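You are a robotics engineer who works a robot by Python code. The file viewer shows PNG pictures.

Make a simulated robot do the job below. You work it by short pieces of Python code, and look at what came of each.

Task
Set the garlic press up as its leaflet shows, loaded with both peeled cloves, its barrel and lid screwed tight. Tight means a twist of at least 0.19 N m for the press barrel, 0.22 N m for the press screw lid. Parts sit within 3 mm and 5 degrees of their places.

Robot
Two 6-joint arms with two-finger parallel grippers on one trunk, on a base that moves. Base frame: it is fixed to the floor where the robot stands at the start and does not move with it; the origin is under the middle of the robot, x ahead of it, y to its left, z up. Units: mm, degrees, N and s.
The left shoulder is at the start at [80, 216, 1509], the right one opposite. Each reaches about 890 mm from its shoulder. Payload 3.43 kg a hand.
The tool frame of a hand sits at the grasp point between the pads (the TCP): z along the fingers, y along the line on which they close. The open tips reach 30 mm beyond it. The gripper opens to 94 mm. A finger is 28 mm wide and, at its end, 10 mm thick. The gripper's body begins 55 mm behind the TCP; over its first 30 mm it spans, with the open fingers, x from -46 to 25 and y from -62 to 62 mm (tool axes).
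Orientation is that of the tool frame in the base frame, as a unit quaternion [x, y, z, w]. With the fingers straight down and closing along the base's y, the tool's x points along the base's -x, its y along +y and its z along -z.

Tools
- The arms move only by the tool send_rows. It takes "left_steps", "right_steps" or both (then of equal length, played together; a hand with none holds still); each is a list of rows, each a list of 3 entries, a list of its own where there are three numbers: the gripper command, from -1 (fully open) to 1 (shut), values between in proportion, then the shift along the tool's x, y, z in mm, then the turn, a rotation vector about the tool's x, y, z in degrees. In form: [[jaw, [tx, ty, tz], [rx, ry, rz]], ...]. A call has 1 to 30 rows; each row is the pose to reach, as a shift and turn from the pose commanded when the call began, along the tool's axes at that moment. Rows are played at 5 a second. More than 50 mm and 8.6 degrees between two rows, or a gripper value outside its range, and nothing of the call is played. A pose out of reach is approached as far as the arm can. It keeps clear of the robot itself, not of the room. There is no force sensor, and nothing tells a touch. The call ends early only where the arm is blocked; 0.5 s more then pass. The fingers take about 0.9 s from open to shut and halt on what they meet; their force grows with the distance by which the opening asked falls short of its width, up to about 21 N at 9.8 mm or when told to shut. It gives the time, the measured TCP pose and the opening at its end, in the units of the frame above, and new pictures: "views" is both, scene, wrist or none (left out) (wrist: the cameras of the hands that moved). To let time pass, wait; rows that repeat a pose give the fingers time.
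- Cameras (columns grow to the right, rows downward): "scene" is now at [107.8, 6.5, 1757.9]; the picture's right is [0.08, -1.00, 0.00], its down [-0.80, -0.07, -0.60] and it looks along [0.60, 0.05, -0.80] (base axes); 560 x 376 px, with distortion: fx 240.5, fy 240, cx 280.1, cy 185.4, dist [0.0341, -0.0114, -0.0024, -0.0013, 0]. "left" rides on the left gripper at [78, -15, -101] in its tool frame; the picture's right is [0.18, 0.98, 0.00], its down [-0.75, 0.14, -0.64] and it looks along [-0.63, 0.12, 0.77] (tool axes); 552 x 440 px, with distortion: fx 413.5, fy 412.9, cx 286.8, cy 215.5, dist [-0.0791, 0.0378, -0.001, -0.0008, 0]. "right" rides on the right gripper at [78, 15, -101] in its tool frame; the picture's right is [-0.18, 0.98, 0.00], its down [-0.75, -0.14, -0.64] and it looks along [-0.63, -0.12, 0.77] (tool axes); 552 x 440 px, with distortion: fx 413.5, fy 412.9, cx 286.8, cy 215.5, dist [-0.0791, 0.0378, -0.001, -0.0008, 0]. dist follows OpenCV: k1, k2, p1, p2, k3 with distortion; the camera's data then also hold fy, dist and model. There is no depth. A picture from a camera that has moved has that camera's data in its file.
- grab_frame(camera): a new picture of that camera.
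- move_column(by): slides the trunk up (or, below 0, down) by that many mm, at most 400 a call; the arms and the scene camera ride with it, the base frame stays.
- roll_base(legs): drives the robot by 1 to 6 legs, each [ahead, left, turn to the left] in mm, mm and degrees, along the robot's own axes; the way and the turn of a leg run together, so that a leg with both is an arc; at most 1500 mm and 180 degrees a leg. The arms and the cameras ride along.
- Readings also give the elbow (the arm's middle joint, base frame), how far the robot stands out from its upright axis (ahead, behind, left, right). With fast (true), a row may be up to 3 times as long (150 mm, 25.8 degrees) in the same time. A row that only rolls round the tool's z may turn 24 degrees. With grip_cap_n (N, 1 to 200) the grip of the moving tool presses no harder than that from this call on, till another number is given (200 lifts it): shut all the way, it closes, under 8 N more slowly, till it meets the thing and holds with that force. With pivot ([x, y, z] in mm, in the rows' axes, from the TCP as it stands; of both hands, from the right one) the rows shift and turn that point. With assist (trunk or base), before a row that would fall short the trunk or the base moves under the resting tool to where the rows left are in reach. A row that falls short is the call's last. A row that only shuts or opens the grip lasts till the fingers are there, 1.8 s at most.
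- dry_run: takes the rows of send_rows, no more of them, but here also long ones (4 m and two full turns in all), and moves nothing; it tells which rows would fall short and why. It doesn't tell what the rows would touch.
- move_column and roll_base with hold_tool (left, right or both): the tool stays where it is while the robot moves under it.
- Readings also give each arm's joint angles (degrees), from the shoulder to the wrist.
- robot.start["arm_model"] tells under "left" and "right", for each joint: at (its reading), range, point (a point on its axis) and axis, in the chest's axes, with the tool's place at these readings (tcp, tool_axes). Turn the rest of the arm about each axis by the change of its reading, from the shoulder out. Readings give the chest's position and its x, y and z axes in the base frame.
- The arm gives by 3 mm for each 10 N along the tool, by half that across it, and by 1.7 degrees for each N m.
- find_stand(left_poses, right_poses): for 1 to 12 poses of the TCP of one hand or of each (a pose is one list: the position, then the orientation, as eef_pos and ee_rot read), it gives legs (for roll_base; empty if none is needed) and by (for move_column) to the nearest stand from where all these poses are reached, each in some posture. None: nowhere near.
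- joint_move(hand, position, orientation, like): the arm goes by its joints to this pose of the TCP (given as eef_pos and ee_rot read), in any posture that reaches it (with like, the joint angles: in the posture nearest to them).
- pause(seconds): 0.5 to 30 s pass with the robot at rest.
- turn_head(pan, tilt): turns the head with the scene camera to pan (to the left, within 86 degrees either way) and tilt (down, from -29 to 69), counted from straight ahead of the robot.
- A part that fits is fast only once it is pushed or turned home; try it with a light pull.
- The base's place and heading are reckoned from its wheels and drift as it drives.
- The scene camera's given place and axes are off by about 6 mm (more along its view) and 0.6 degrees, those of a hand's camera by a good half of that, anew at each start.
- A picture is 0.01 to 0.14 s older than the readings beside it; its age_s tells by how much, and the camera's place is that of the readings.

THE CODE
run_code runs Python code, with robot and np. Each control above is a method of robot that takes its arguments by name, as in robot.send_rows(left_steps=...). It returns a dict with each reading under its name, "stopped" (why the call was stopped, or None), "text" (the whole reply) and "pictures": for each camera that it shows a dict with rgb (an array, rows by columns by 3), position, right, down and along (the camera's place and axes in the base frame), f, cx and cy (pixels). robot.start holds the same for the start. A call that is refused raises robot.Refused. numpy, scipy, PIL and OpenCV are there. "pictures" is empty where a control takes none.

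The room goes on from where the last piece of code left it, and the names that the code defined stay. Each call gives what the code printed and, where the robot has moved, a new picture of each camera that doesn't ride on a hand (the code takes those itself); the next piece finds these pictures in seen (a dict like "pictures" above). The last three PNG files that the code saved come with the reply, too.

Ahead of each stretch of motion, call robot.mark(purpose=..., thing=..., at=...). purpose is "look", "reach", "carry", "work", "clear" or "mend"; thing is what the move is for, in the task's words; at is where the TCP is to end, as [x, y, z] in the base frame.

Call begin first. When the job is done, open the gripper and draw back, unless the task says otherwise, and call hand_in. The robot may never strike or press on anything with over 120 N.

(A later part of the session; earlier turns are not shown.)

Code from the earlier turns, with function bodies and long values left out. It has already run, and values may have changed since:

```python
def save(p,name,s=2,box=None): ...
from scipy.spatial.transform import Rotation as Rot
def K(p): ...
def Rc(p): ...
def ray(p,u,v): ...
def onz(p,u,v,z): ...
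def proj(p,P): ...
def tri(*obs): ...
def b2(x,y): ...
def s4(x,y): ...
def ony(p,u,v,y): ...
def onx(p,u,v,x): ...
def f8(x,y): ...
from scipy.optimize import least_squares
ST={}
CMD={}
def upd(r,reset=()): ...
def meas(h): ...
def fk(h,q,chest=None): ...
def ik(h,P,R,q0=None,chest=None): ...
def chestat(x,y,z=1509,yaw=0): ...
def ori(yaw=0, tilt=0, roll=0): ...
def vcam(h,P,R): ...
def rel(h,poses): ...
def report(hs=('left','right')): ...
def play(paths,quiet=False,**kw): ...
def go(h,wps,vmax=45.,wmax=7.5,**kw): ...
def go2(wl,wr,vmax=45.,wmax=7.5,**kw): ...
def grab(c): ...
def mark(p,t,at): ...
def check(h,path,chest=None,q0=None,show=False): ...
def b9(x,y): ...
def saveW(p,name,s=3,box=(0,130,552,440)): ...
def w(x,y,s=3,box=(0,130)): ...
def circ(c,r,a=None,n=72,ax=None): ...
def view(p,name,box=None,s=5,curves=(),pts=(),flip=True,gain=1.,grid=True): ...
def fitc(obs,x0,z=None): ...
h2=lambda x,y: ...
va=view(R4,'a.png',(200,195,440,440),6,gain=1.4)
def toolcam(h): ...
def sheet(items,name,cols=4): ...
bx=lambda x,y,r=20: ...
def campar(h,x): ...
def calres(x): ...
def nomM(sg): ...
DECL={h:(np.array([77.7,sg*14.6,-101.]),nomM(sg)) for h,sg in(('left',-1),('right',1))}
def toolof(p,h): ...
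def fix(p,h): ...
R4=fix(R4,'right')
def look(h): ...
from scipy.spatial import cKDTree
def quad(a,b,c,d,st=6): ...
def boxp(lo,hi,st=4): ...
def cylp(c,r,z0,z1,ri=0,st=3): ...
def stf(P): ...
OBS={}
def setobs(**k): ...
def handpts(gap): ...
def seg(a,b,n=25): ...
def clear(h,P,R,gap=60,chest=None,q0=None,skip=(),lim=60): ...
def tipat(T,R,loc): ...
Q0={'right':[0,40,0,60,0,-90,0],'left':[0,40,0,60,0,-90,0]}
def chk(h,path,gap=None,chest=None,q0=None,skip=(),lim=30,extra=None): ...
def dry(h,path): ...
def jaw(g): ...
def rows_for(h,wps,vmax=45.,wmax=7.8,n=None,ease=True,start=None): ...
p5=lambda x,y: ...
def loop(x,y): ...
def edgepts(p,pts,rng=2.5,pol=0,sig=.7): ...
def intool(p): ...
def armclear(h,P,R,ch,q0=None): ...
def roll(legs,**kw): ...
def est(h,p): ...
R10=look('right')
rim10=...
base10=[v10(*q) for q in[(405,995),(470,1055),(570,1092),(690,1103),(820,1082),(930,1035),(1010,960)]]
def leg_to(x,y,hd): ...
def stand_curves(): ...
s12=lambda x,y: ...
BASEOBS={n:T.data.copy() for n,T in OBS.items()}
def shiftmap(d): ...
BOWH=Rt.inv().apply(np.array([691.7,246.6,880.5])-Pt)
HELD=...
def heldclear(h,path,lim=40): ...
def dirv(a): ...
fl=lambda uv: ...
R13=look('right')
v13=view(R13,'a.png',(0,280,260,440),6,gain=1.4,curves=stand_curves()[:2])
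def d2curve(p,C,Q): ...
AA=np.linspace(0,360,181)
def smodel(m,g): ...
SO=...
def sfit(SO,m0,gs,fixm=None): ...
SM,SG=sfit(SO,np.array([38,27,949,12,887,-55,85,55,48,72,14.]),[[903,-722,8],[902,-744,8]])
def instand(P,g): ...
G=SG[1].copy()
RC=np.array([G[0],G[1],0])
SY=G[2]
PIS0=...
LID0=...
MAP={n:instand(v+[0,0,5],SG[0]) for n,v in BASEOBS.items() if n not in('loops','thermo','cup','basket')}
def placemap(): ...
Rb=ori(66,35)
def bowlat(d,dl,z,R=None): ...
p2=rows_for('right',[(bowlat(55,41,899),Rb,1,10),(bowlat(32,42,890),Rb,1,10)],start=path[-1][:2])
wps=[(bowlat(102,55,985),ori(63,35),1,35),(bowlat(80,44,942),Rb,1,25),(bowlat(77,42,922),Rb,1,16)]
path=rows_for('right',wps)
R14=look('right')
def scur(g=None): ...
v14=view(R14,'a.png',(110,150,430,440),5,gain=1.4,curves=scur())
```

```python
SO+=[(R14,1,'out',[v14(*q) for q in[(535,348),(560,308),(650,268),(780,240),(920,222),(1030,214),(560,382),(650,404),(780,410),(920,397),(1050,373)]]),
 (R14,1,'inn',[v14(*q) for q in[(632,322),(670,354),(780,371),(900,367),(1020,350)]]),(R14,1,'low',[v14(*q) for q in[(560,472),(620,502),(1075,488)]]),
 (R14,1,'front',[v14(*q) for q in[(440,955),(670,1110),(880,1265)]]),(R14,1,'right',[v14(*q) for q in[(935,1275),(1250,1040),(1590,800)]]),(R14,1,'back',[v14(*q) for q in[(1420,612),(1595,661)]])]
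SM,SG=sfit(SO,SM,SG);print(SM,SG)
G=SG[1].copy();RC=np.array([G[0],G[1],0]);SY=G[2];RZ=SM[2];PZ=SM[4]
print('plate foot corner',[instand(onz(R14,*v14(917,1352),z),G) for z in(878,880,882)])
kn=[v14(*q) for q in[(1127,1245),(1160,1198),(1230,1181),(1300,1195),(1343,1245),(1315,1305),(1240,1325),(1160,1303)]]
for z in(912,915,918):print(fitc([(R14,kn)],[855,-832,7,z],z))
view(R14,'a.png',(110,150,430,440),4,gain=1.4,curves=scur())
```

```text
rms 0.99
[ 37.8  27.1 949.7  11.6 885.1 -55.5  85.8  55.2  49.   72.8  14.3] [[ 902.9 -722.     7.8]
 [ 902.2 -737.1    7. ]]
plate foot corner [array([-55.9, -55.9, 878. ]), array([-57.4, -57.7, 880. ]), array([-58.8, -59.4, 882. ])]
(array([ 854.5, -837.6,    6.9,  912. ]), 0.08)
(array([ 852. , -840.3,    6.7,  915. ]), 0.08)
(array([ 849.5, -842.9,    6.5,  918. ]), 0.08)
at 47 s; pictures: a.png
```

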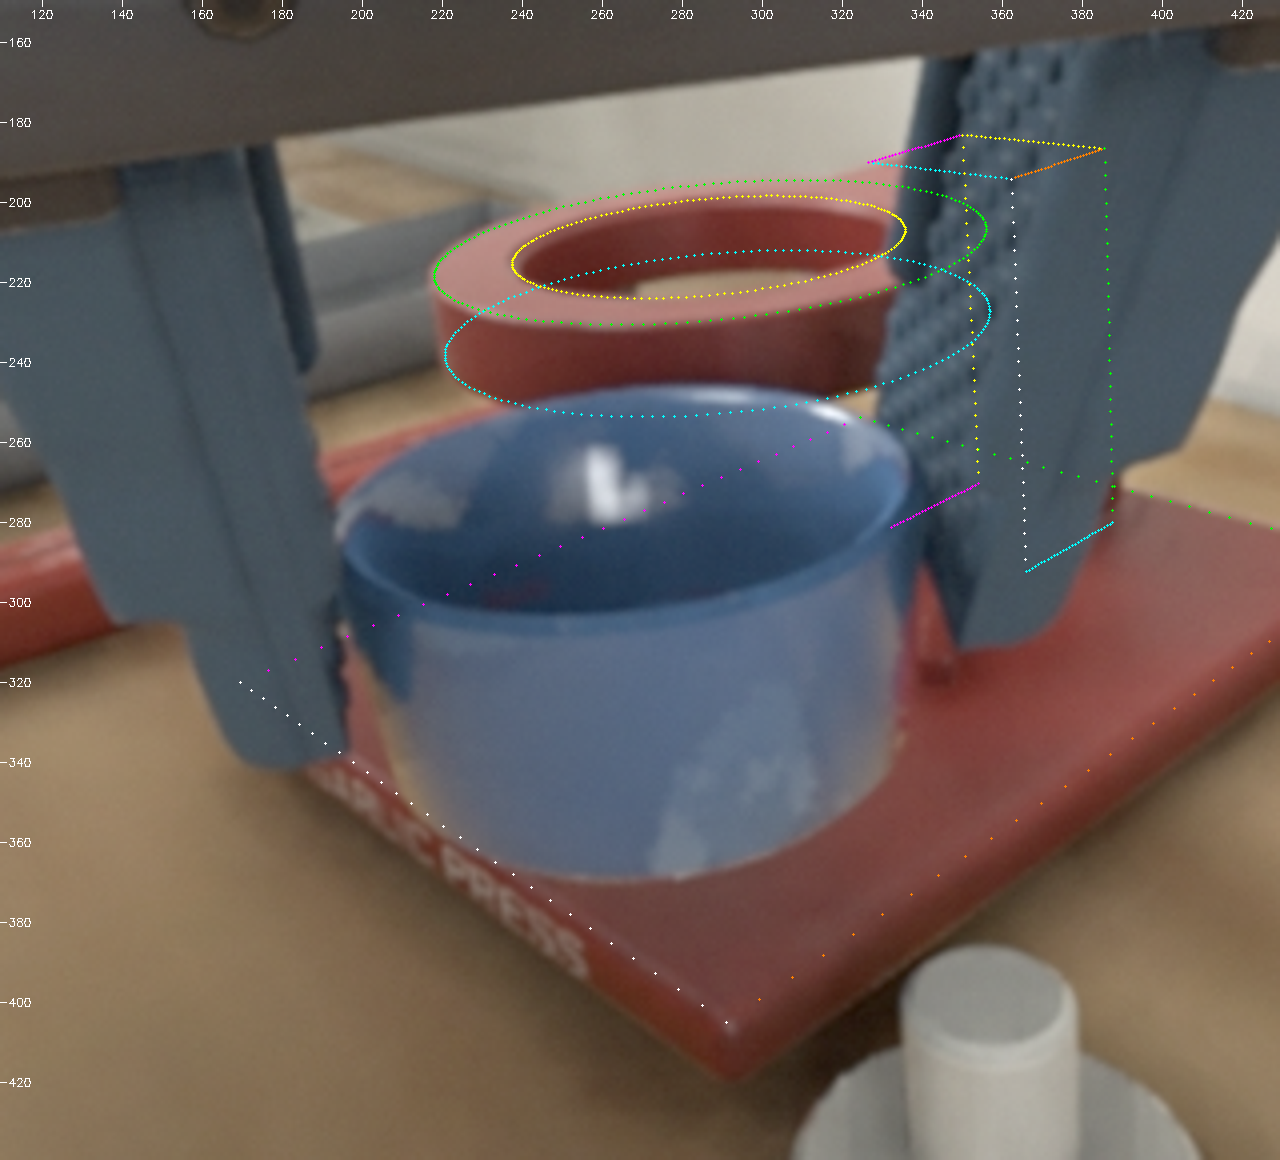

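```python
G=np.array([901.7,-738.6,6.6]);RC=np.array([G[0],G[1],0]);SY=G[2];RZ=950.2;PZ=887
MAP['ring']=cylp([0,0],37.6,938.5,950.2,25.5,2);MAP['plate']=boxp([-55.5,-55,879],[85,55,887],2)
PIS0=instand([854.5,-837,879],G);MAP['piston']=np.vstack([cylp(PIS0,17.8,879,896),cylp(PIS0,7,896,913)]);placemap()
wps=[(bowlat(72,42,906),Rb,1,14),(bowlat(55,42,895),Rb,1,14),(bowlat(36,43,890),Rb,1,12),(bowlat(33,43,886.3),Rb,1,5)]
path=rows_for('right',wps);chk('right',path,gap=54,lim=45);heldclear('right',path)
mark('carry','blue bowl',path[-1][0]);play({'right':path});R15=look('right');print(R15['tool'][0])
v15=view(R15,'a.png',(110,150,430,440),4,gain=1.4,curves=scur(G),pts=rim10+base10)
```

```text
right 7 rows; ik 0 qmin [-24.4  18.7   0.   45.2  16.  -55.5 -32.8] qmax [-23.9  29.9   0.   68.5  18.8 -43.9 -28.7] [(4, 'fing-ring'), (8, 'fing-plate'), (15, 'fing-table'), (20, 'fing-piston'), (21, 'cam-block'), (38, 'fing-col'), (43, 'body-ring')]
held {'ring': 10, 'plate': 1, 'piston': 10}
right at [ 870.  -780.7  933.5] err [-3.4 -1.4  6. ] rot err [ 0.4 -0.1  0. ] gap 53.9 q [-24.7  28.9   0.   47.7  18.6 -44.9 -32.2]
base [307.1, -1060.5, 18.6] chest [307.6, -1060.1, 1509.1] t 49.2
[ 870.6 -780.8  934.5]
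at 49 s; pictures: scene, a.png
```

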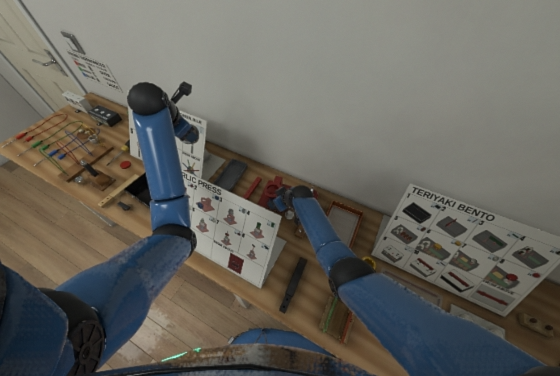

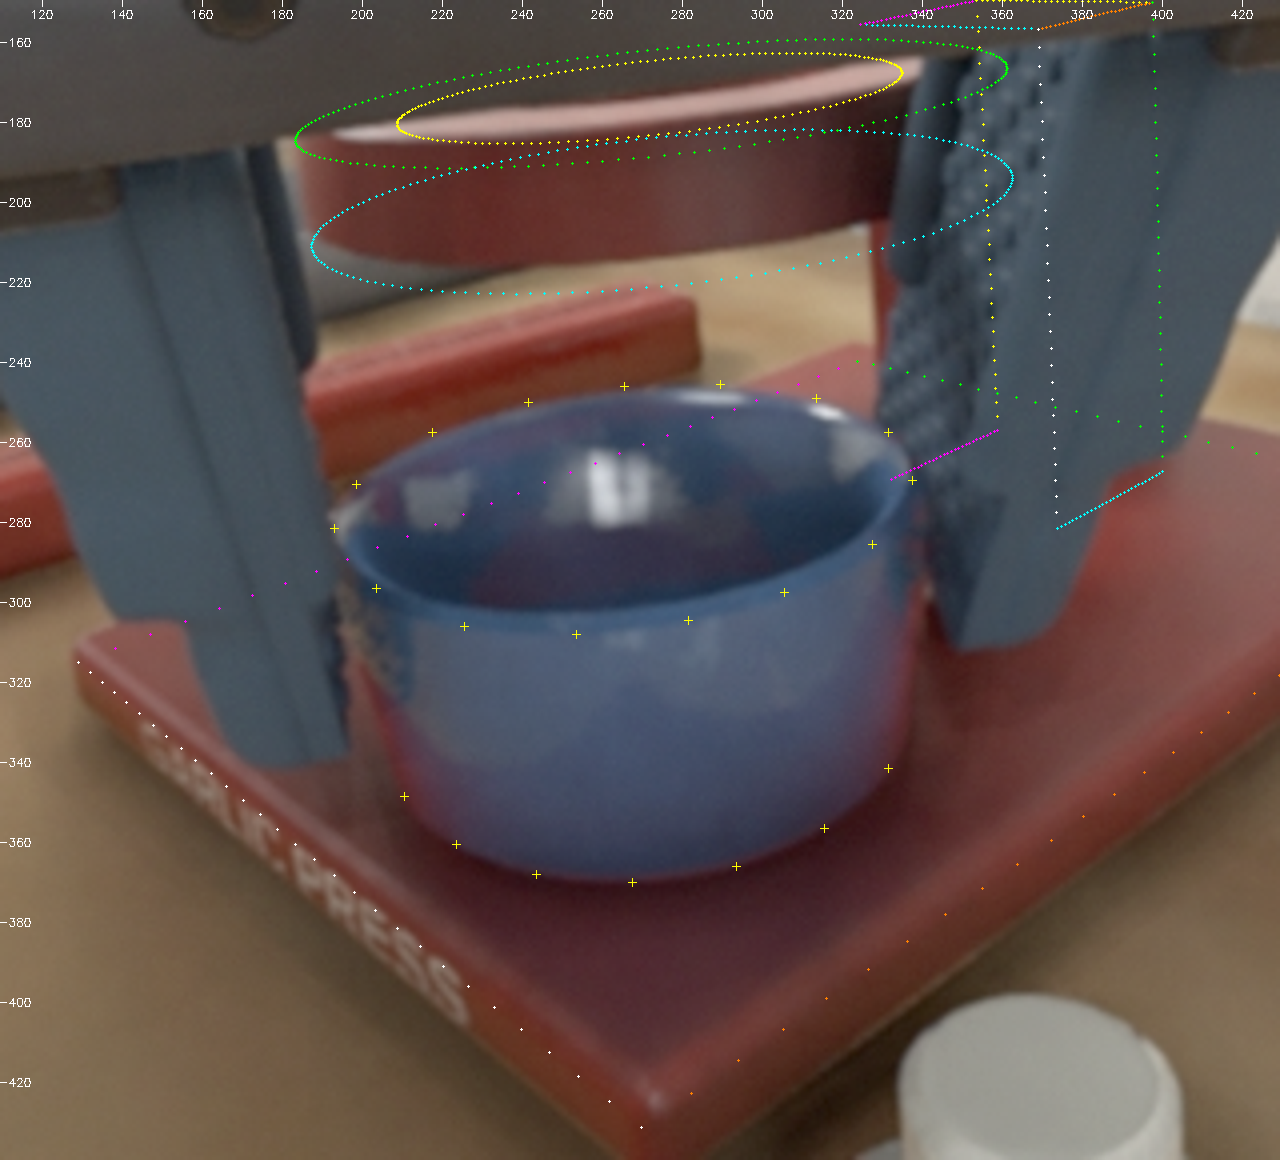

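```python
R15b=look('right');print(R15b['tool'][0],np.abs(R15b['rgb'].astype(int)-R15['rgb']).mean())
SO+=[(R15,1,'out',[v15(*q) for q in[(345,138),(450,143),(600,135),(760,116),(900,83)]]),(R15,1,'low',[v15(*q) for q in[(330,247),(420,263),(560,266),(700,254),(830,231)]]),
 (R15,1,'front',[v15(*q) for q in[(92,655),(330,843),(630,1075)]]),(R15,1,'right',[v15(*q) for q in[(680,1075),(980,860),(1270,645)]]),(R15,1,'back',[v15(*q) for q in[(1205,422),(1275,436)]]),(R15,1,'left',[v15(*q) for q in[(100,630),(750,380),(845,346)]])]
def pert(p,x):
    P,R=p['tool'];R2=Rot.from_rotvec(np.radians(x[3:6]))*R;d=vcam(p['hand'],P+x[:3],R2);d['rgb']=p['rgb'];d['tool']=(P+x[:3],R2);d['hand']=p['hand'];return d
def sfit2(SO,m0,gs,sp=1.,sr=.12):
    pics=[];[pics.append(p) for p,*_ in SO if not any(p is q for q in pics)];n=len(pics);ng=len(gs)
    def f(x):
        m=x[:11];Gs=x[11:11+3*ng].reshape(-1,3);E=x[11+3*ng:].reshape(-1,6);Ms=[smodel(m,g) for g in Gs];PP={id(p):pert(p,e) for p,e in zip(pics,E)}
        return np.concatenate([np.array(d2curve(PP[id(p)],Ms[g][nm],Q))/.8 for p,g,nm,Q in SO]+[(m-m0)*.01,(E/np.array([sp]*3+[sr]*3)).ravel()])
    s=least_squares(f,np.r_[m0,np.ravel(gs),np.zeros(6*n)],loss='soft_l1',f_scale=1.5,max_nfev=15);print('rms',np.round(np.std(s.fun),2))
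    E=s.x[11+3*ng:].reshape(-1,6);print(np.round(E,2).tolist());return s.x[:11],s.x[11:11+3*ng].reshape(-1,3),[pert(p,e) for p,e in zip(pics,E)]
SM2,SG2,PP=sfit2(SO,SM,SG);print(SM2,SG2)
P,R=PP[-1]['tool'];print('bowl foot',P+R.apply(BOWH),instand(P+R.apply(BOWH),SG2[1]))
print(clear('right',*meas('right'),54,lim=45))
```

```text
[ 870.6 -780.8  934.5] 3.187637241985068
rms 0.87
[[-0.0, 0.0, -0.02, 0.07, -0.03, 0.0], [-1.14, -0.69, -0.32, 0.16, 0.11, 0.09], [1.56, 1.07, 0.66, -0.03, 0.06, -0.02], [-0.18, -0.25, -0.29, -0.02, 0.06, -0.03]]
[ 37.2  26.7 952.3  11.1 889.8 -54.   83.5  54.   48.4  72.   14.3] [[ 901.9 -720.4    8. ]
 [ 899.4 -742.1    7.2]]
bowl foot [ 877.4 -765.1  893.2] [-24.7 -20.1 893.2]
(array([-24.7,  29. ,   0. ,  47.4,  18.5, -44.7, -32.1]), 0.0, [(3, 'fing-ring'), (14, 'fing-plate'), (21, 'fing-table'), (26, 'cam-block'), (39, 'fing-col'), (43, 'fing-piston')])
at 49 s; pictures: none, as the robot has not moved
```

```python
SM=SM2;SG=SG2;G=SG[1].copy();RC=np.array([G[0],G[1],0]);SY=G[2];RZ=SM[2];PZ=SM[4]
MAP['ring']=cylp([0,0],37.4,941,952.3,25.5,2);MAP['plate']=boxp([-55,-54.5,881],[84,54.5,890],2)
PIS0=instand([853,-839,881],G);MAP['piston']=np.vstack([cylp(PIS0,17.8,881,898),cylp(PIS0,7,898,915)]);placemap()
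P0=CMD['right'][0];hv=dirv(66)
Pa=P0+[-2,-1,4.5];Pb_=Pa-hv*34
path=[(Pa,Rb,jaw(66))]*2+rows_for('right',[(Pb_,Rb,jaw(66),15)],start=(Pa,Rb))
path=[(P,R,jaw(66)) for P,R,j in path]+[(Pb_,Rb,jaw(42))]
chk('right',path,lim=30)
mark('work','blue bowl',Pb_);play({'right':path});R16=look('right');print(R16['tool'][0])
v16=view(R16,'a.png',(110,150,430,440),4,gain=1.4,curves=scur(G))
```

```text
right 7 rows; ik 0 qmin [-24.7  22.4   0.   46.1  18.  -49.4 -32.1] qmax [-23.1  29.7   0.   58.1  18.4 -44.5 -32. ] [(4, 'fing-ring'), (9, 'fing-plate'), (16, 'fing-piston'), (19, 'fing-table'), (25, 'cam-block')]
right at [ 854.2 -814.3  933.3] err [-3.3 -2.9  1.3] rot err [ 0.2  0.  -0. ] gap 42.4 q [-23.1  21.1   0.   60.4  17.9 -50.3 -31.9]
base [307.2, -1060.4, 18.6] chest [309.5, -1059.4, 1508.6] t 51.4
[ 856.2 -814.7  931.8]
at 51 s; pictures: scene, a.png
```

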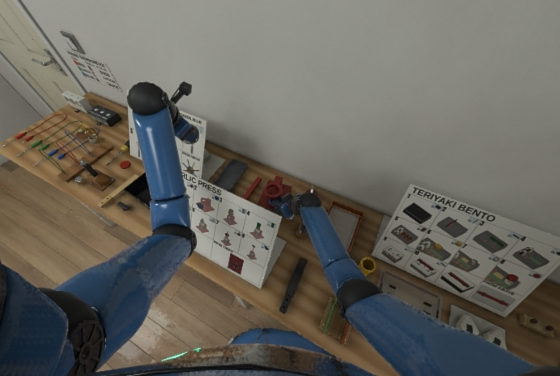

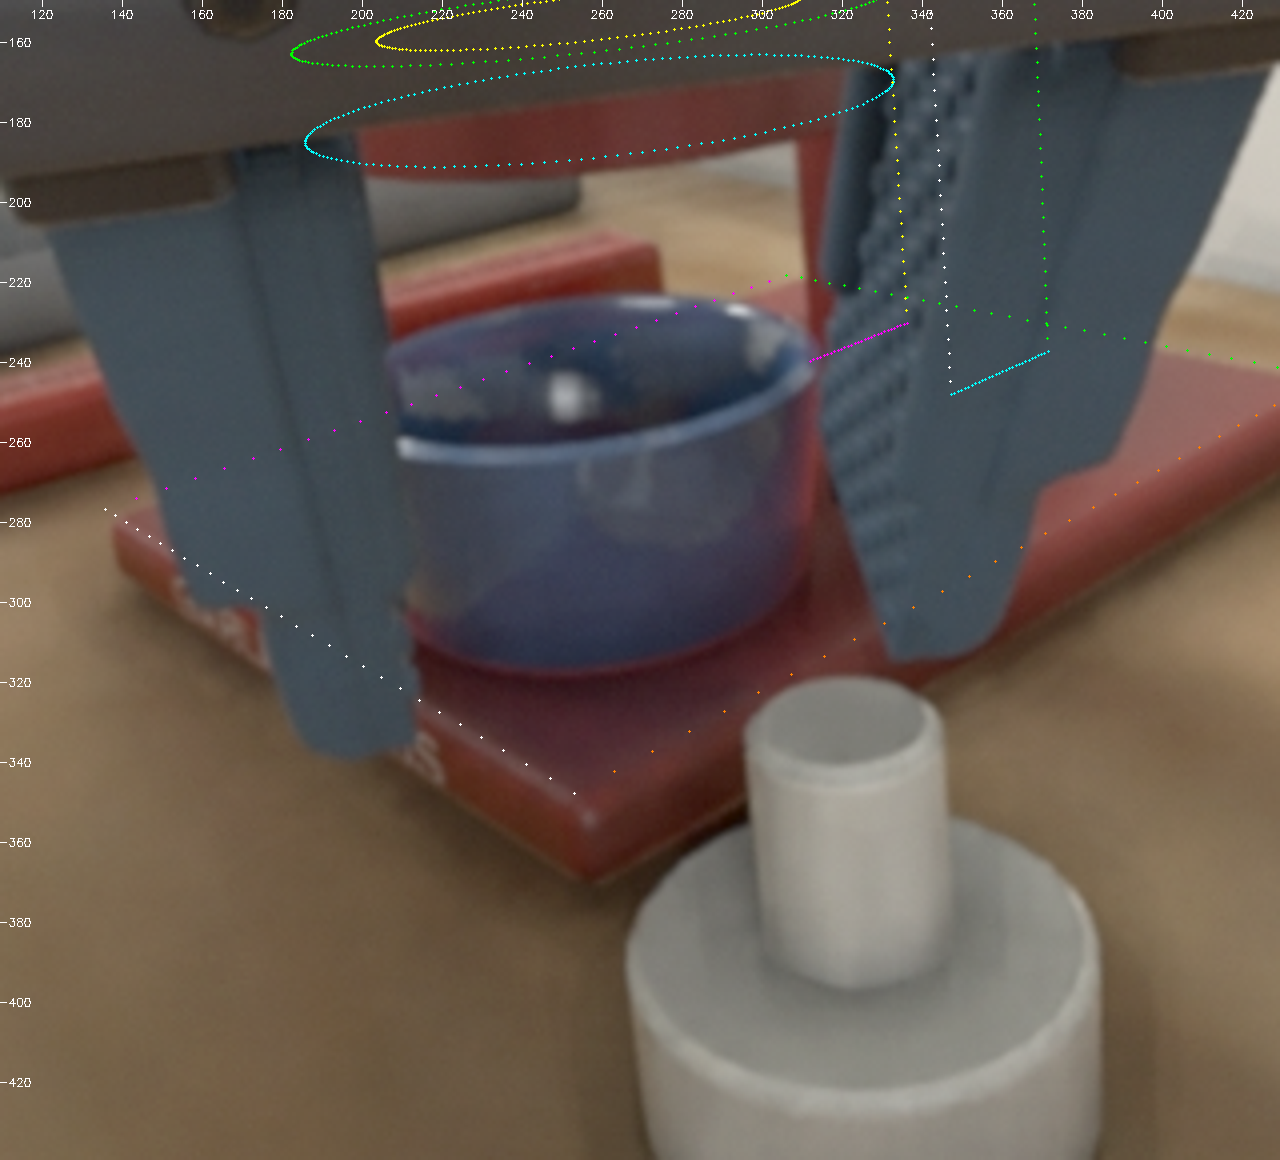

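```python
SO+=[(R16,1,'low',[v16(*q) for q in[(380,178),(480,181),(600,172),(700,159),(790,141)]]),
 (R16,1,'front',[v16(*q) for q in[(135,525),(440,715),(565,798)]]),(R16,1,'right',[v16(*q) for q in[(615,798),(840,660),(1060,533),(1265,412)]]),(R16,1,'back',[v16(*q) for q in[(1165,353),(1275,374)]]),(R16,1,'left',[v16(*q) for q in[(130,510),(790,283)]])]
SM,SG,PP=sfit2(SO,SM,SG);print(SM,SG)
G=SG[1].copy();RC=np.array([G[0],G[1],0]);SY=G[2];RZ=SM[2];PZ=SM[4];Q=PP[-1]
rim16=[v16(*q) for q in[(395,350),(480,319),(570,301),(660,295),(750,305),(805,335),(812,370),(760,412),(660,447),(540,464),(420,460)]]
base16=[v16(*q) for q in[(420,635),(480,665),(570,676),(670,662),(750,626),(795,580)]]
for dz in(-2,0,2):
    a=fitc([(Q,base16)],[880,-765,24,PZ],PZ+dz);b=fitc([(Q,rim16)],[880,-765,27,PZ],PZ+dz+25.5);print(a,instand(a[0][[0,1,3]],G),b,instand(b[0][[0,1,3]],G))
print('knob',[fitc([(Q,[v16(*q) for q in[(745,735),(775,692),(845,676),(915,688),(944,730),(915,770),(845,785),(775,772)]])],[855,-838,7,z],z) for z in(912,915)])
print('piston',[fitc([(Q,[v16(*q) for q in[(627,960),(660,875),(740,825),(965,818),(1060,865),(1101,960),(1040,1060),(870,1108),(700,1065)]])],[855,-838,17,z],z) for z in(894,897)])
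print('tool',Q['tool'][0],'cmd',CMD['right'][0])
```

```text
rms 0.9
[[0.0, 0.0, 0.02, 0.07, -0.03, 0.0], [-0.9, -0.77, -0.46, 0.15, 0.1, 0.09], [1.81, 1.18, 0.21, -0.03, 0.06, -0.02], [0.14, -0.06, -0.83, -0.02, 0.05, -0.02], [-0.56, -0.19, 1.21, -0.04, 0.06, -0.01]]
[ 37.3  26.8 951.7  11.2 889.  -54.1  83.7  54.1  48.5  72.2  14.3] [[ 902.1 -720.7    8. ]
 [ 899.9 -741.5    7.2]]
(array([ 882. , -758.7,   23.8,  887. ]), 0.21) [-19.9 -14.8 887. ] (array([ 884.7, -753.4,   30.3,  912.5]), 0.79) [-16.6  -9.9 912.5]
(array([ 880. , -762.4,   23.3,  889. ]), 0.2) [-22.4 -18.2 889. ] (array([ 881.7, -758.8,   29.3,  914.5]), 0.77) [-20.3 -14.8 914.5]
(array([ 877.9, -766.1,   22.7,  891. ]), 0.2) [-25.  -21.7 891. ] (array([ 878.7, -764.2,   28.3,  916.5]), 0.74) [-23.9 -19.8 916.5]
knob [(array([ 855.8, -838.4,    7.3,  912. ]), 0.15), (array([ 852.8, -842.4,    7. ,  915. ]), 0.14)]
piston [(array([ 856. , -838.3,   17.6,  894. ]), 0.13), (array([ 853.6, -841.4,   17. ,  897. ]), 0.13)]
tool [ 855.7 -814.9  933. ] cmd [ 857.5 -811.4  932. ]
at 51 s; pictures: none, as the robot has not moved
```

```python
off=np.array([-1.8,-1.8,1.])
def pushat(a,b): return stf([a,b,0])-hv*44.9+[0,0,927.5]-off
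wps=[(pushat(-24,-20),Rb,jaw(42),8),(pushat(-12,-6),Rb,jaw(42),8),(pushat(0.5,0),Rb,jaw(42),6)]
path=rows_for('right',wps);chk('right',path,lim=30)
mark('work','blue bowl',path[-1][0]);play({'right':path});R17=look('right');print(R17['tool'][0])
v17=view(R17,'a.png',(110,150,430,440),4,gain=1.4,curves=scur(G)+[circ(RC+[0,0,PZ],23.5),circ(RC+[0,0,PZ+27.5],28)])
```

```text
right 7 rows; ik 0 qmin [-24.   22.9   0.   40.7  18.1 -48.6 -34.7] qmax [-23.3  32.4   0.   56.9  20.  -42.1 -32.2] [(2, 'fing-ring'), (4, 'fing-plate'), (14, 'fing-table'), (17, 'fing-piston'), (20, 'cam-block'), (30, 'fing-col')]
right at [ 879.4 -783.7  927.6] err [-4.6 -3.   1.1] rot err [0.1 0.1 0.4] gap 42.7 q [-23.7  31.2   0.   42.7  20.1 -43.2 -34.9]
base [307.0, -1060.5, 18.6] chest [307.5, -1059.8, 1508.3] t 53.1
[ 879.5 -784.1  926.7]
at 53 s; pictures: scene, a.png
```

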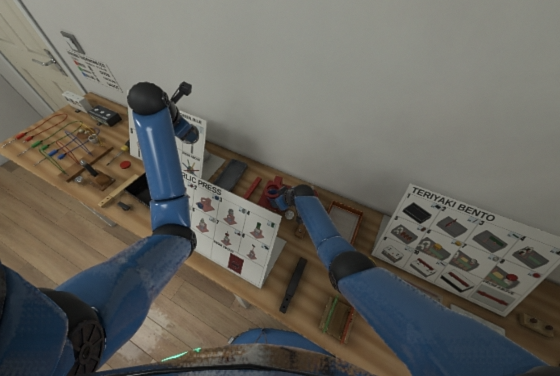

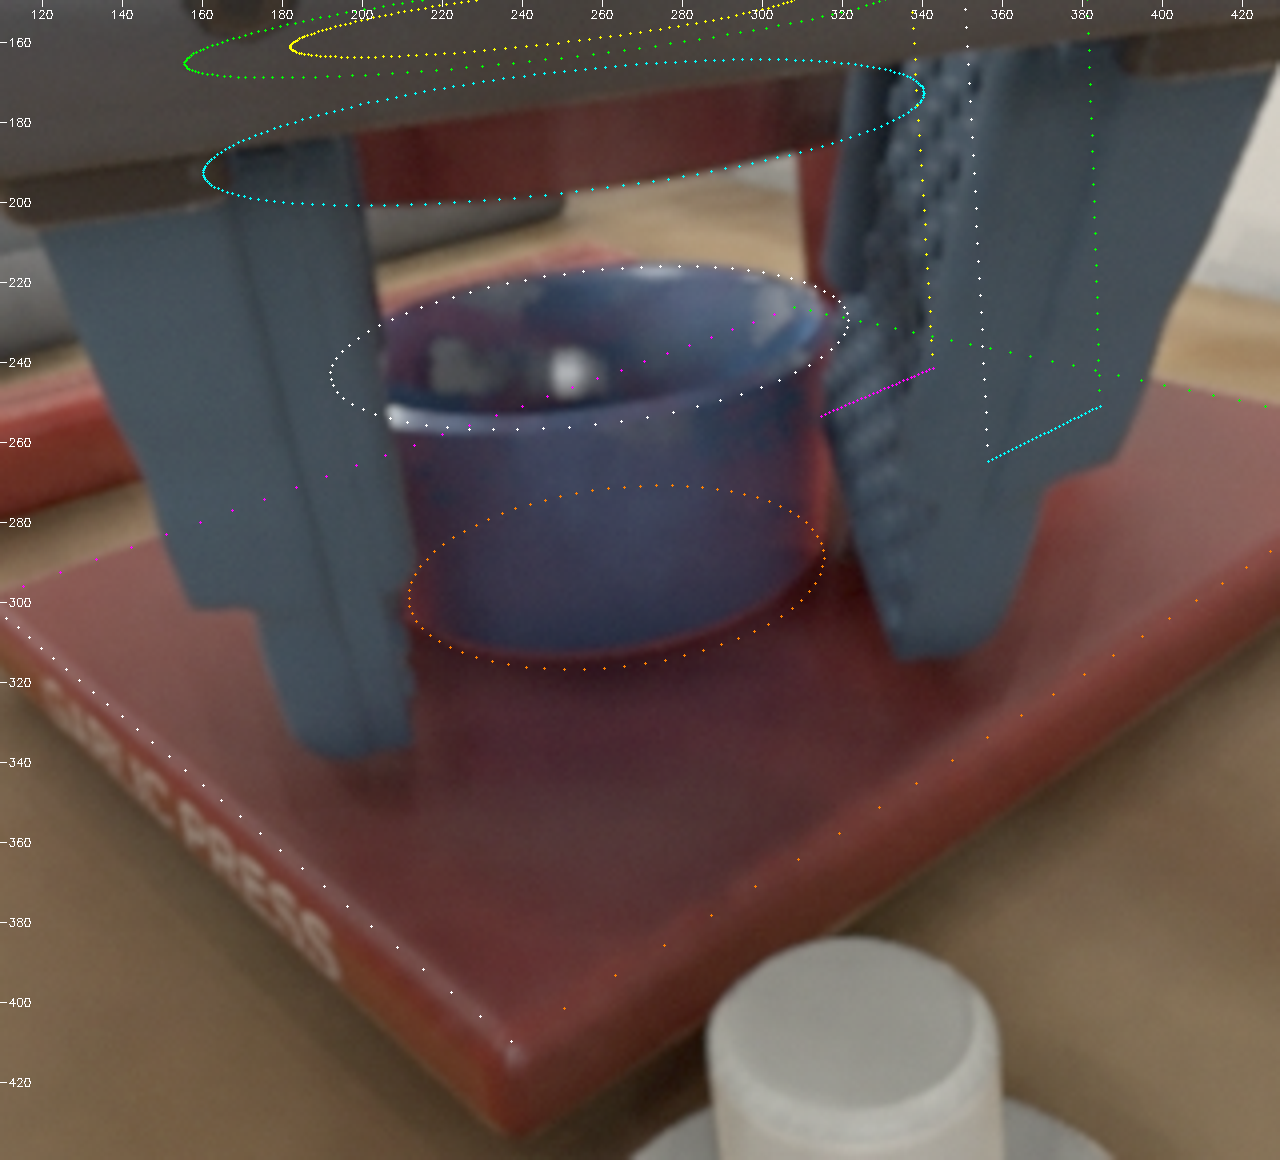

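```python
SO+=[(R17,1,'low',[v17(*q) for q in[(385,207),(480,203),(600,190),(700,173),(790,153)]]),
 (R17,1,'front',[v17(*q) for q in[(10,622),(250,825),(495,1035)]]),(R17,1,'right',[v17(*q) for q in[(545,1028),(800,853),(1050,700),(1265,557)]]),(R17,1,'back',[v17(*q) for q in[(1160,378),(1275,404)]]),(R17,1,'left',[v17(*q) for q in[(10,590),(150,540)]])]
SM,SG,PP=sfit2(SO,SM,SG);print(SM,SG)
G=SG[1].copy();RC=np.array([G[0],G[1],0]);SY=G[2];RZ=SM[2];PZ=SM[4];Q=PP[-1]
rim17=[v17(*q) for q in[(390,310),(480,282),(570,267),(660,263),(750,270),(810,292),(824,322),(770,367),(660,405),(540,428),(420,431)]]
base17=[v17(*q) for q in[(420,625),(480,652),(570,660),(670,648),(750,618),(805,575)]]
def bowlfit(obs,Rr=None):
    def f(x):
        h,rr,rb=x[:3];out=[]
        for i,(p,rim,base) in enumerate(obs):
            c=x[3+3*i:6+3*i];out+=d2curve(p,circ(c+[0,0,h],rr,AA),rim)+d2curve(p,circ(c,rb,AA),base)
        return np.r_[out,(rr-27.6)*3]
    s=least_squares(f,np.r_[26,27.6,24,np.ravel([[691.7,246.6,880.5],[880,-763,889],[900,-741,889]])]);return s.x,np.std(s.fun)
x,e=bowlfit([(R10,rim10,base10),(PP[-2],rim16,base16),(Q,rim17,base17)]);print(x,e,instand(x[-3:],G))
view(Q,'a.png',(170,170,350,340),7,gain=1.6,curves=[circ(x[-3:],x[2]),circ(x[-3:]+[0,0,x[0]],x[1])])
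```

```text
rms 0.88
[[-0.0, 0.0, -0.01, 0.06, -0.04, 0.0], [-0.98, -0.89, -0.51, 0.15, 0.1, 0.09], [1.78, 1.06, 0.23, -0.03, 0.05, -0.02], [0.06, -0.19, -0.77, -0.01, 0.04, -0.03], [-0.58, -0.24, 1.24, -0.03, 0.05, -0.01], [0.15, 0.33, -0.01, -0.03, 0.11, 0.01]]
[ 37.3  26.8 951.8  11.2 889.3 -54.1  83.7  54.1  48.5  72.1  14.3] [[ 902.1 -720.7    8. ]
 [ 899.7 -741.9    7.2]]
[  25.9   27.6   24.1  692.5  244.5  878.8  879.4 -763.3  890.2  897.8 -741.5  891.4] 0.9302401355368405 [ -1.9   0.6 891.4]
at 53 s; pictures: a.png
```

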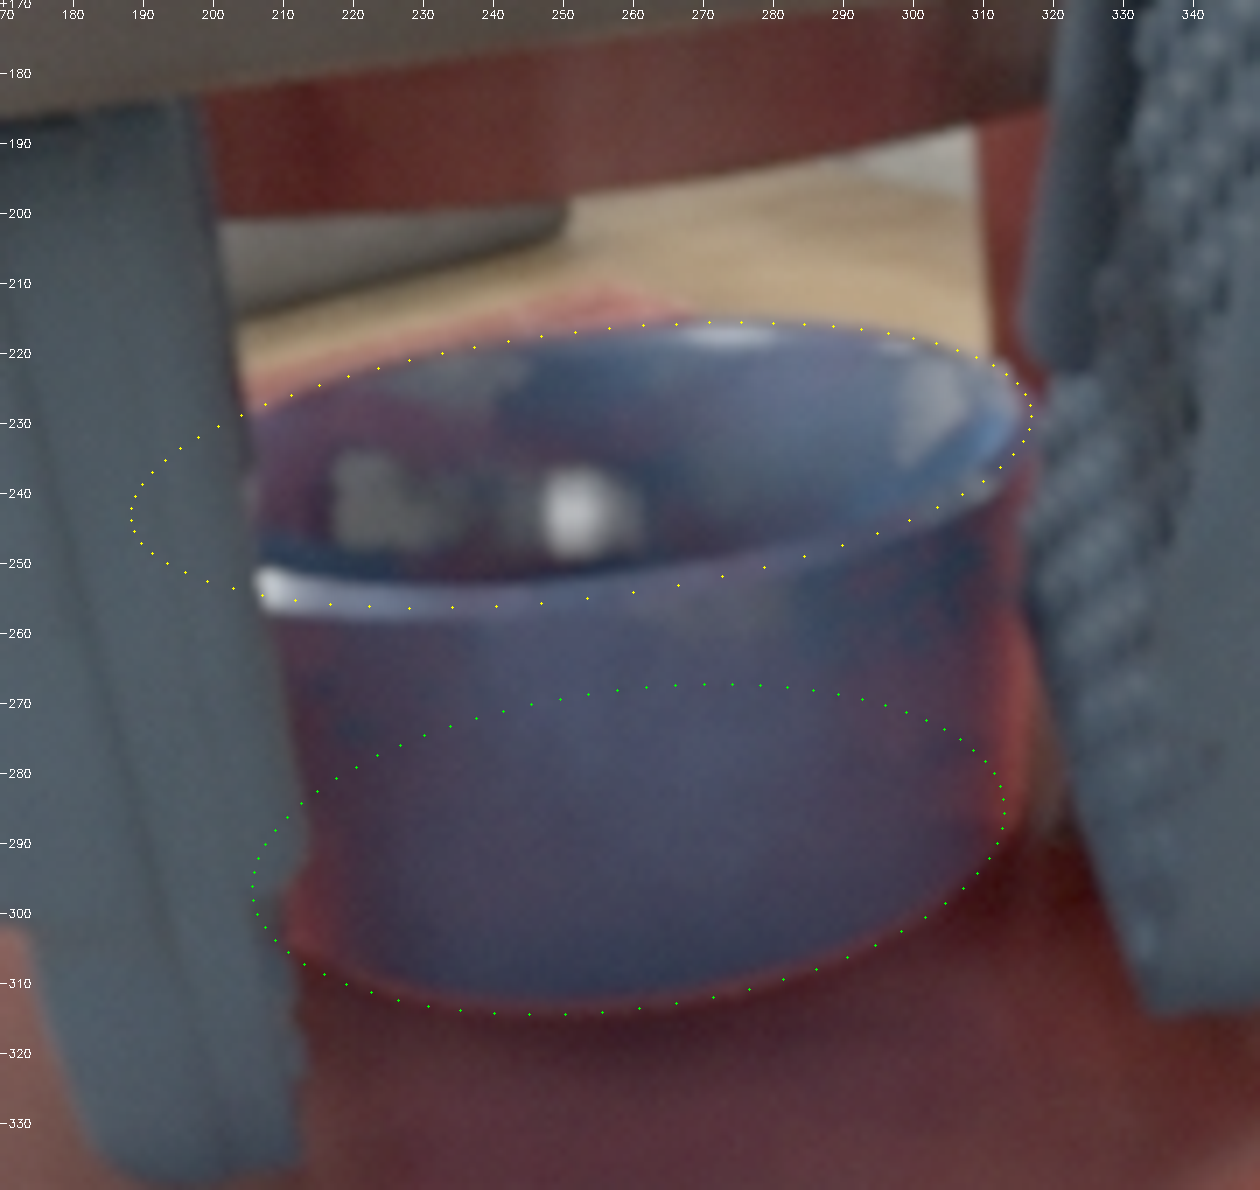

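```python
P0=CMD['right'][0];P1=P0+dirv(-18)*2.6-hv*.8
Rv=ori(68,35);Pv=RC-hv*112+[0,0,990]
path=[(P1,Rb,jaw(42))]*2
mark('work','blue bowl',P1);play({'right':path});R18=look('right')
path=rows_for('right',[(P1-hv*22+[0,0,6],Rb,jaw(42),15),(Pv,Rv,-1,30)]);chk('right',path,lim=40)
mark('clear','blue bowl',Pv);play({'right':path});R19=look('right')
v19=view(R19,'a.png',(140,160,420,400),5,gain=1.4,curves=scur(G)+[circ(RC+[0,0,PZ+1],24.1),circ(RC+[0,0,PZ+27],27.6)])
```

```text
right at [ 881.5 -783.8  927.9] err [-4.6 -1.6  1.4] rot err [-0.   0.4  0.4] gap 42.8 q [-23.4  31.3   0.   42.6  20.4 -43.4 -35.3]
base [307.2, -1060.4, 18.6] chest [308.0, -1059.6, 1507.7] t 53.8
right 6 rows; ik 0 qmin [-23.1  16.3   0.   43.1  18.3 -64.2 -35. ] qmax [-19.9  31.1   0.   78.   20.  -43.4 -33. ] [(5, 'fing-plate'), (5, 'fing-ring'), (15, 'fing-table'), (20, 'cam-block'), (27, 'fing-piston'), (34, 'fing-col')]
right at [ 850.8 -845.6  991. ] err [-3.4 -1.4  1. ] rot err [ 0.2 -0.1 -0.1] gap 94.0 q [-20.   15.6   0.   79.2  18.1 -64.4 -32.6]
base [307.2, -1060.4, 18.6] chest [309.3, -1059.4, 1508.3] t 55.4
at 55 s; pictures: scene, a.png
```

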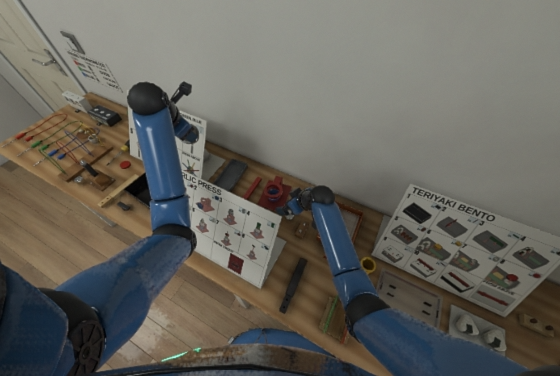

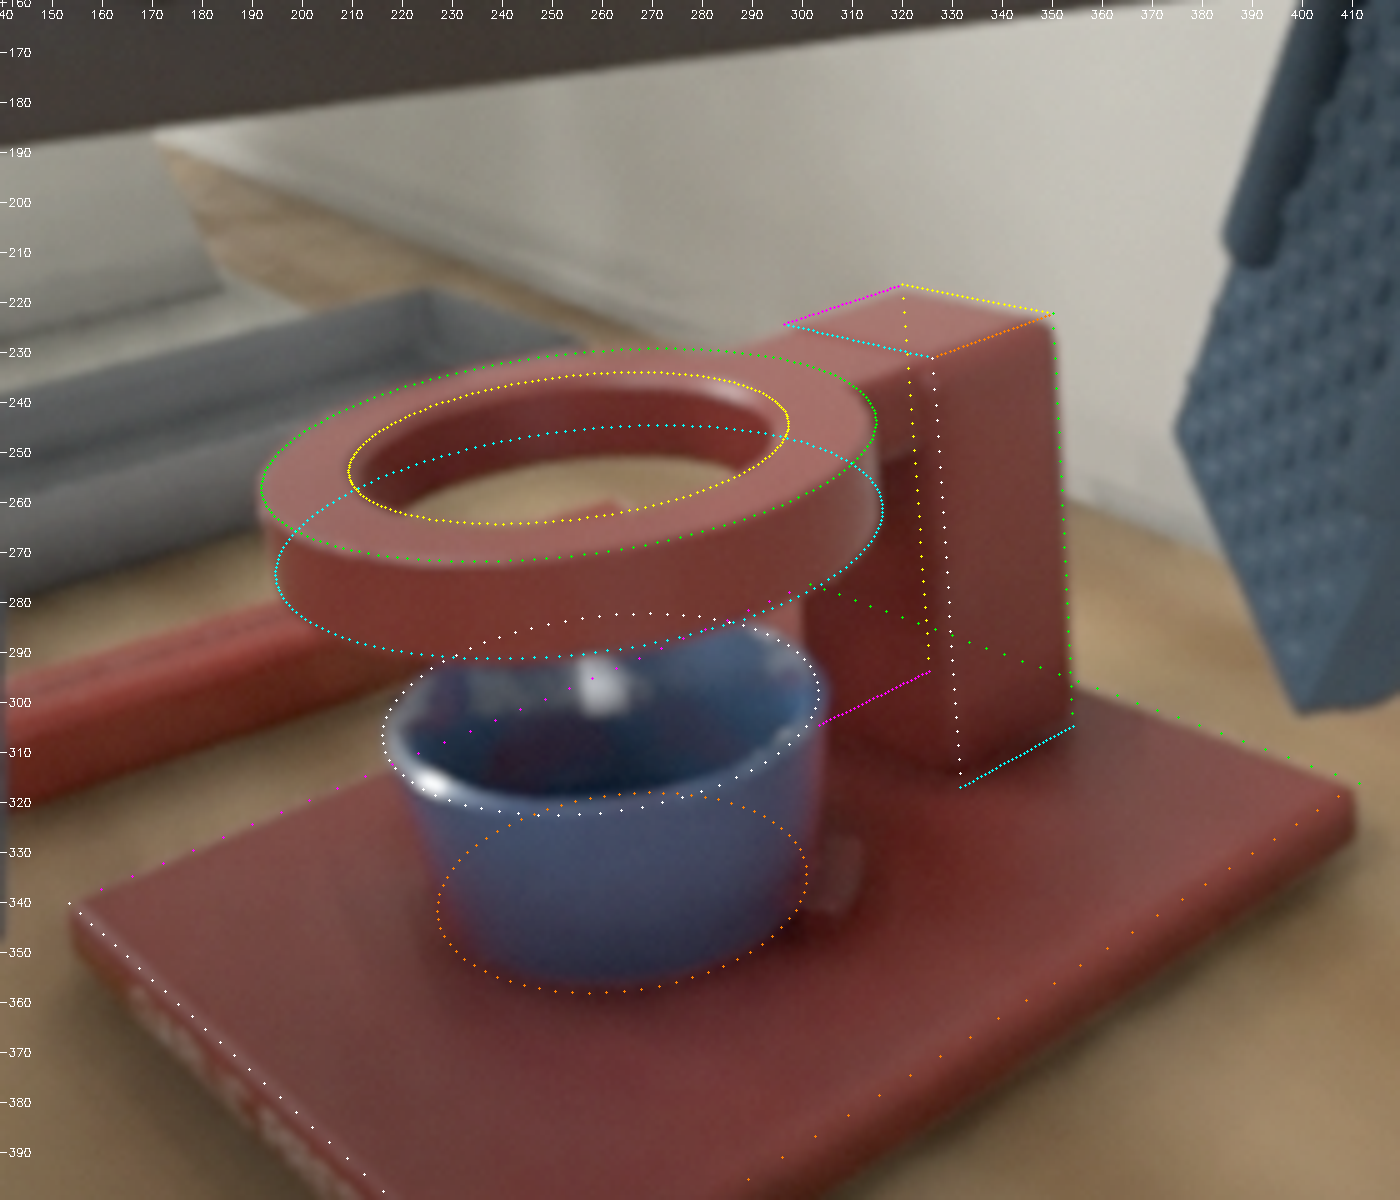

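```python
MAP['bowl']=cylp([0,0],27.6,890,917);placemap()
def armobs(h,P=None,R=None,gap=None,q=None):
    if P is None: P,R=meas(h);gap=ST[h+'_finger_gap']
    q,e=ik(h,P,R);pts=fk(h,q)[2];F,B=handpts(gap)
    sph=np.random.RandomState(0).randn(150,3);sph/=np.linalg.norm(sph,axis=1)[:,None]
    X=[R.apply(F)+P,R.apply(B)+P,P+R.apply(DECL[h][0])+sph*26]
    X+=[c+sph*42 for c in np.vstack([seg(P+R.apply([0,0,-125]),pts[5],6),seg(pts[4],pts[5],10)])]+[c+sph*55 for c in seg(pts[3],pts[4],4)]
    return np.vstack(X)
setobs(other=armobs('right'))
HELD['left']=np.vstack([circ([.8,.1,z],r_,n=40) for z,r_ in((77,24.5),(60,24.5),(49,33),(43,33))])
def yaw_for(h,P,j7):
    q,e=ik(h,np.array(P,float),ori(20,0),Q0[h]);return 20+(j7-q[6])*(1 if h=='left' else -1)
Y0=yaw_for('left',RC+[0,0,1030],166);print('yaw',Y0)
RI=ori(Y0,0)
for P,R in[([870,-640,1150],ori(15,12,-(Y0-15)+10)),([850,-660,1140],ori(15,10,-(Y0-15)+8)),([860,-680,1120],ori(15,6,-(Y0-15)+5)),([880,-690,1100],ori(15,3,-(Y0-15)+3))]:
    print(P,clear('left',P,R,49,lim=50),fl(proj(vcam('left',np.array(P,float),R),[RC+[0,0,952],RC+[0,0,890]])))
for z in(1060,1030,998):print(z,clear('left',RC+[0,0,z],RI,49,lim=60))
```

```text
yaw 174.5467383866174
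[870, -640, 1150] (array([   0.5,   36.3,    0. ,   81. ,    0.9, -105.2,  145.7]), 0.0, []) [[99.0, 410.0], [121.0, 416.0]]
[850, -660, 1140] (array([  -0.9,   32.9,    0. ,   85.3,    0.5, -108.2,  149. ]), 0.0, []) [[125.0, 446.0], [144.0, 449.0]]
[860, -680, 1120] (array([  -3.3,   34.8,    0. ,   78.6,    0. , -107.4,  154.2]), 0.0, []) [[153.0, 439.0], [171.0, 450.0]]
[880, -690, 1100] (array([  -4.8,   38.8,    0. ,   67.8,   -0.1, -103.6,  157.7]), 0.0, []) [[170.0, 408.0], [186.0, 429.0]]
1060 (array([-10.2,  42.3,   0. ,  54.4,   0. , -96.6, 166. ]), 0.0, [(45, 'elb-leaf'), (47, 'cam-wall'), (56, 'fore-leaf')])
1030 (array([-10.2,  42.6,   0. ,  48.3,   0. , -90.9, 166. ]), 0.0, [(38, 'elb-leaf'), (44, 'fore-leaf'), (47, 'cam-wall'), (48, 'fing-ring'), (51, 'body-other'), (52, 'fing-col')])
998 (array([-10.2,  44.2,   0. ,  39.5,   0. , -83.7, 166. ]), 0.0, [(16, 'fing-ring'), (25, 'fing-col'), (33, 'elb-leaf'), (34, 'fore-leaf'), (46, 'body-other'), (47, 'cam-wall'), (51, 'fing-bowl'), (58, 'fing-other')])
at 55 s; pictures: none, as the robot has not moved
```

```python
P=np.array([895,-655,1130.]);R=ori(15,9,-(Y0-15)+6)
print(fl(proj(vcam('left',P,R),[RC+[0,0,952],RC+[0,0,890]])))
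path=rows_for('left',[([850,-570,1220],ori(22,22,-143),1),(P,R,1)]);chk('left',path,gap=49,lim=60);heldclear('left',path,60)
if dry('left',path):
    mark('carry','press barrel',RC+[0,0,1000]);play({'left':path});L20=look('left');print(L20['tool'][0])
    v20=view(L20,'a.png',(0,260,260,440),6,gain=1.4,curves=scur(G)+[circ(RC+[0,0,PZ+27],27.6)])
```

```text
[[124.0, 370.0], [144.0, 387.0]]
left 7 rows; ik 0 qmin [  -1.8   33.3    0.    70.1    0.1 -106.8  133.3] qmax [  14.5   40.3    0.   102.2    1.9 -101.5  151.8] []
held {}
every row is in reach
left at [ 895.8 -655.3 1131.1] err [ 0.8 -0.3  1.1] rot err [-0.1 -0.4 -0.1] gap 48.1 q [  -1.8   40.1    0.    70.7    0.5 -101.5  151.7]
base [307.2, -1060.4, 18.6] chest [309.7, -1059.2, 1508.3] t 57.2
[ 896.2 -655.6 1130.3]
at 57 s; pictures: scene, a.png
```

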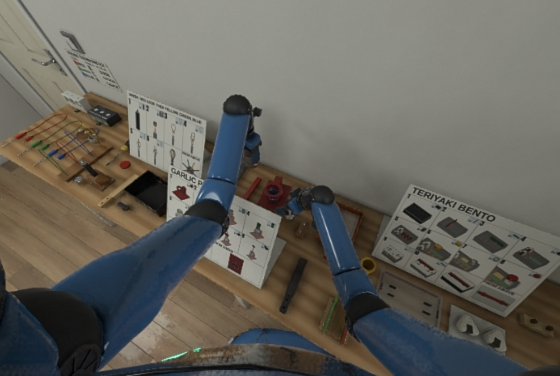

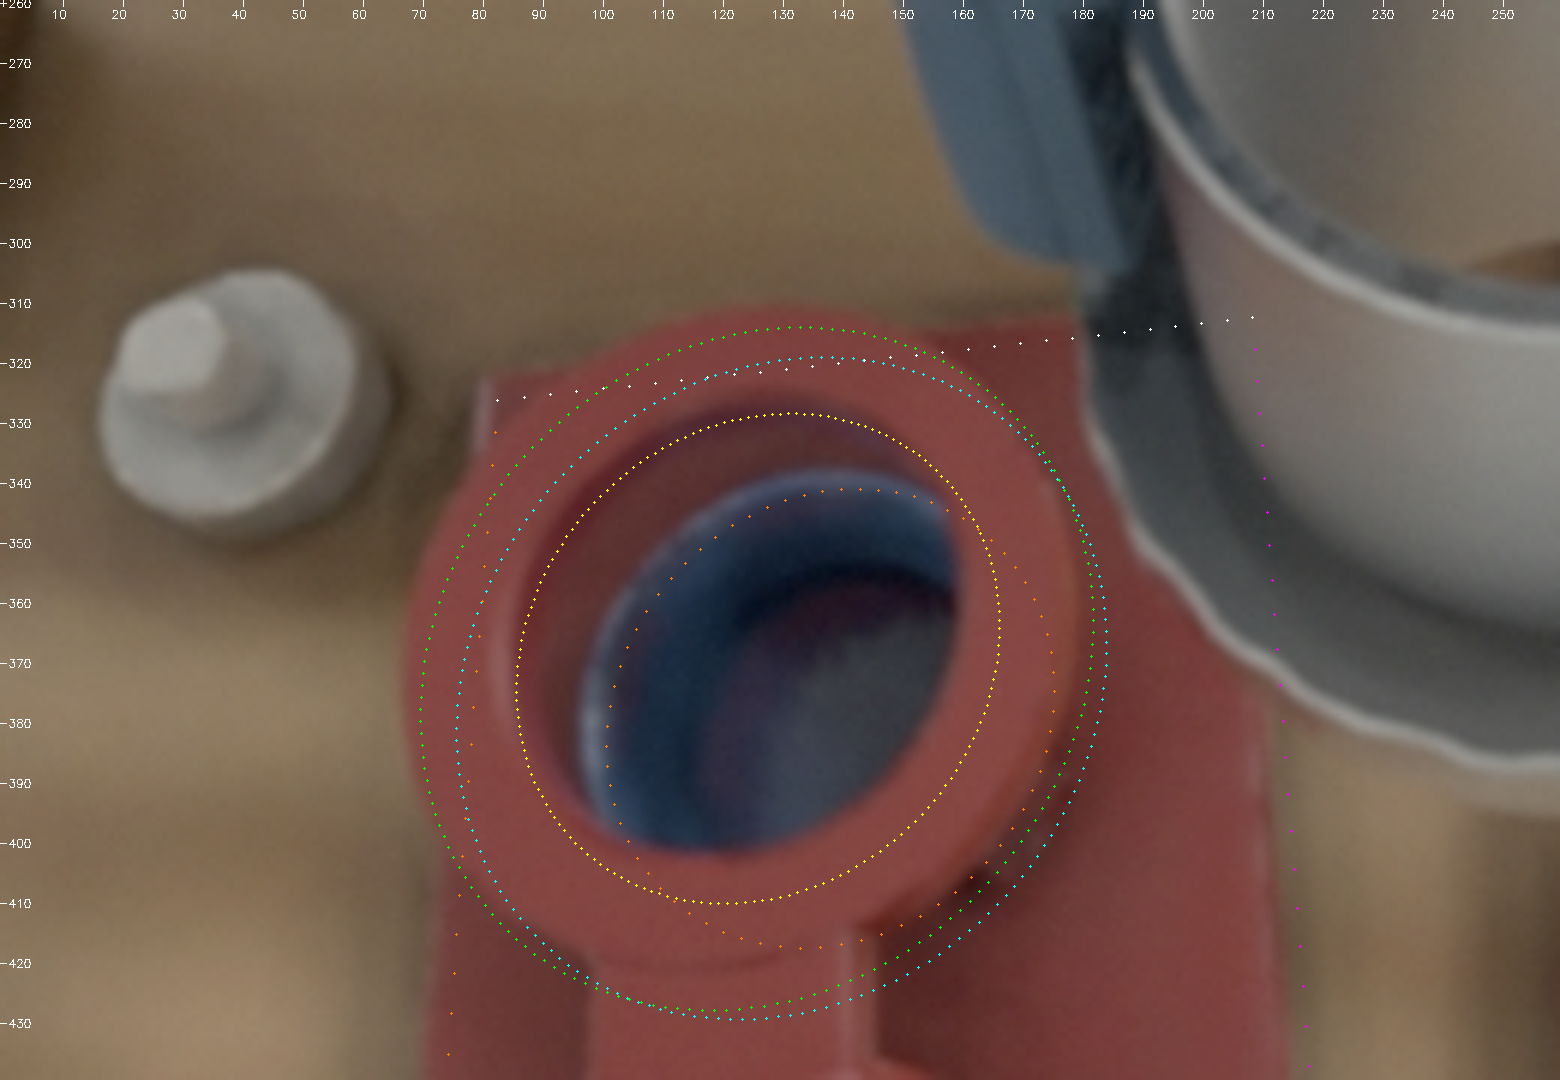

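```python
o20=[v20(*q) for q in[(403,680),(420,570),(480,465),(590,358),(700,313),(800,303),(900,325),(1030,460),(1062,600),(1040,730),(960,850),(760,958),(660,967),(590,955),(480,885),(420,790)]]
for z in(949,952,955):print(fitc([(L20,o20)],[900,-742,37,z],z))
P=np.array([897.5,-743.5,1043.])-[.8*np.cos(np.radians(Y0+180)),.8*np.sin(np.radians(Y0+180)),0]
path=rows_for('left',[([897,-725,1085],ori(15,2,-(Y0-15)+1),1,30),(P,RI,1,18)]);chk('left',path,gap=49,lim=60);heldclear('left',path,60)
play({'left':path});L21=look('left');R21=look('right');print(L21['tool'][0])
def barcur(P,R): return [P+R.apply(circ([.8,.1,z],r_)) for z,r_ in((77,24.5),(49,32.5),(43,32.5))]
v21=view(R21,'a.png',(160,150,360,310),8,gain=1.4,curves=scur(G)[:2]+barcur(*L21['tool']))
v21l=view(L21,'b.png',(150,280,390,440),6,gain=1.4,curves=scur(G)[:2])
```

```text
(array([ 895.7, -745.8,   37.2,  949. ]), 0.29)
(array([ 896.4, -745. ,   36.8,  952. ]), 0.28)
(array([ 897. , -744.1,   36.4,  955. ]), 0.28)
left 7 rows; ik 0 qmin [ -10.3   39.9    0.    52.8   -0.3 -101.6  154.1] qmax [ -3.4  41.5   0.   69.4  -0.  -94.2 166.1] [(39, 'elb-leaf'), (47, 'fore-leaf'), (50, 'cam-wall'), (56, 'body-other')]
held {'ring': 14, 'col': 20, 'bowl': 49}
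left at [ 897.6 -743.8 1045.7] err [ 0.9 -0.4  2.7] rot err [-0.2 -0.3 -0. ] gap 48.1 q [-10.4  41.1   0.   53.8   0.2 -94.7 166.1]
base [307.2, -1060.4, 18.6] chest [308.7, -1059.3, 1508.8] t 59.1
[ 898.3 -744.3 1045.8]
at 59 s; pictures: scene, a.png, b.png
```

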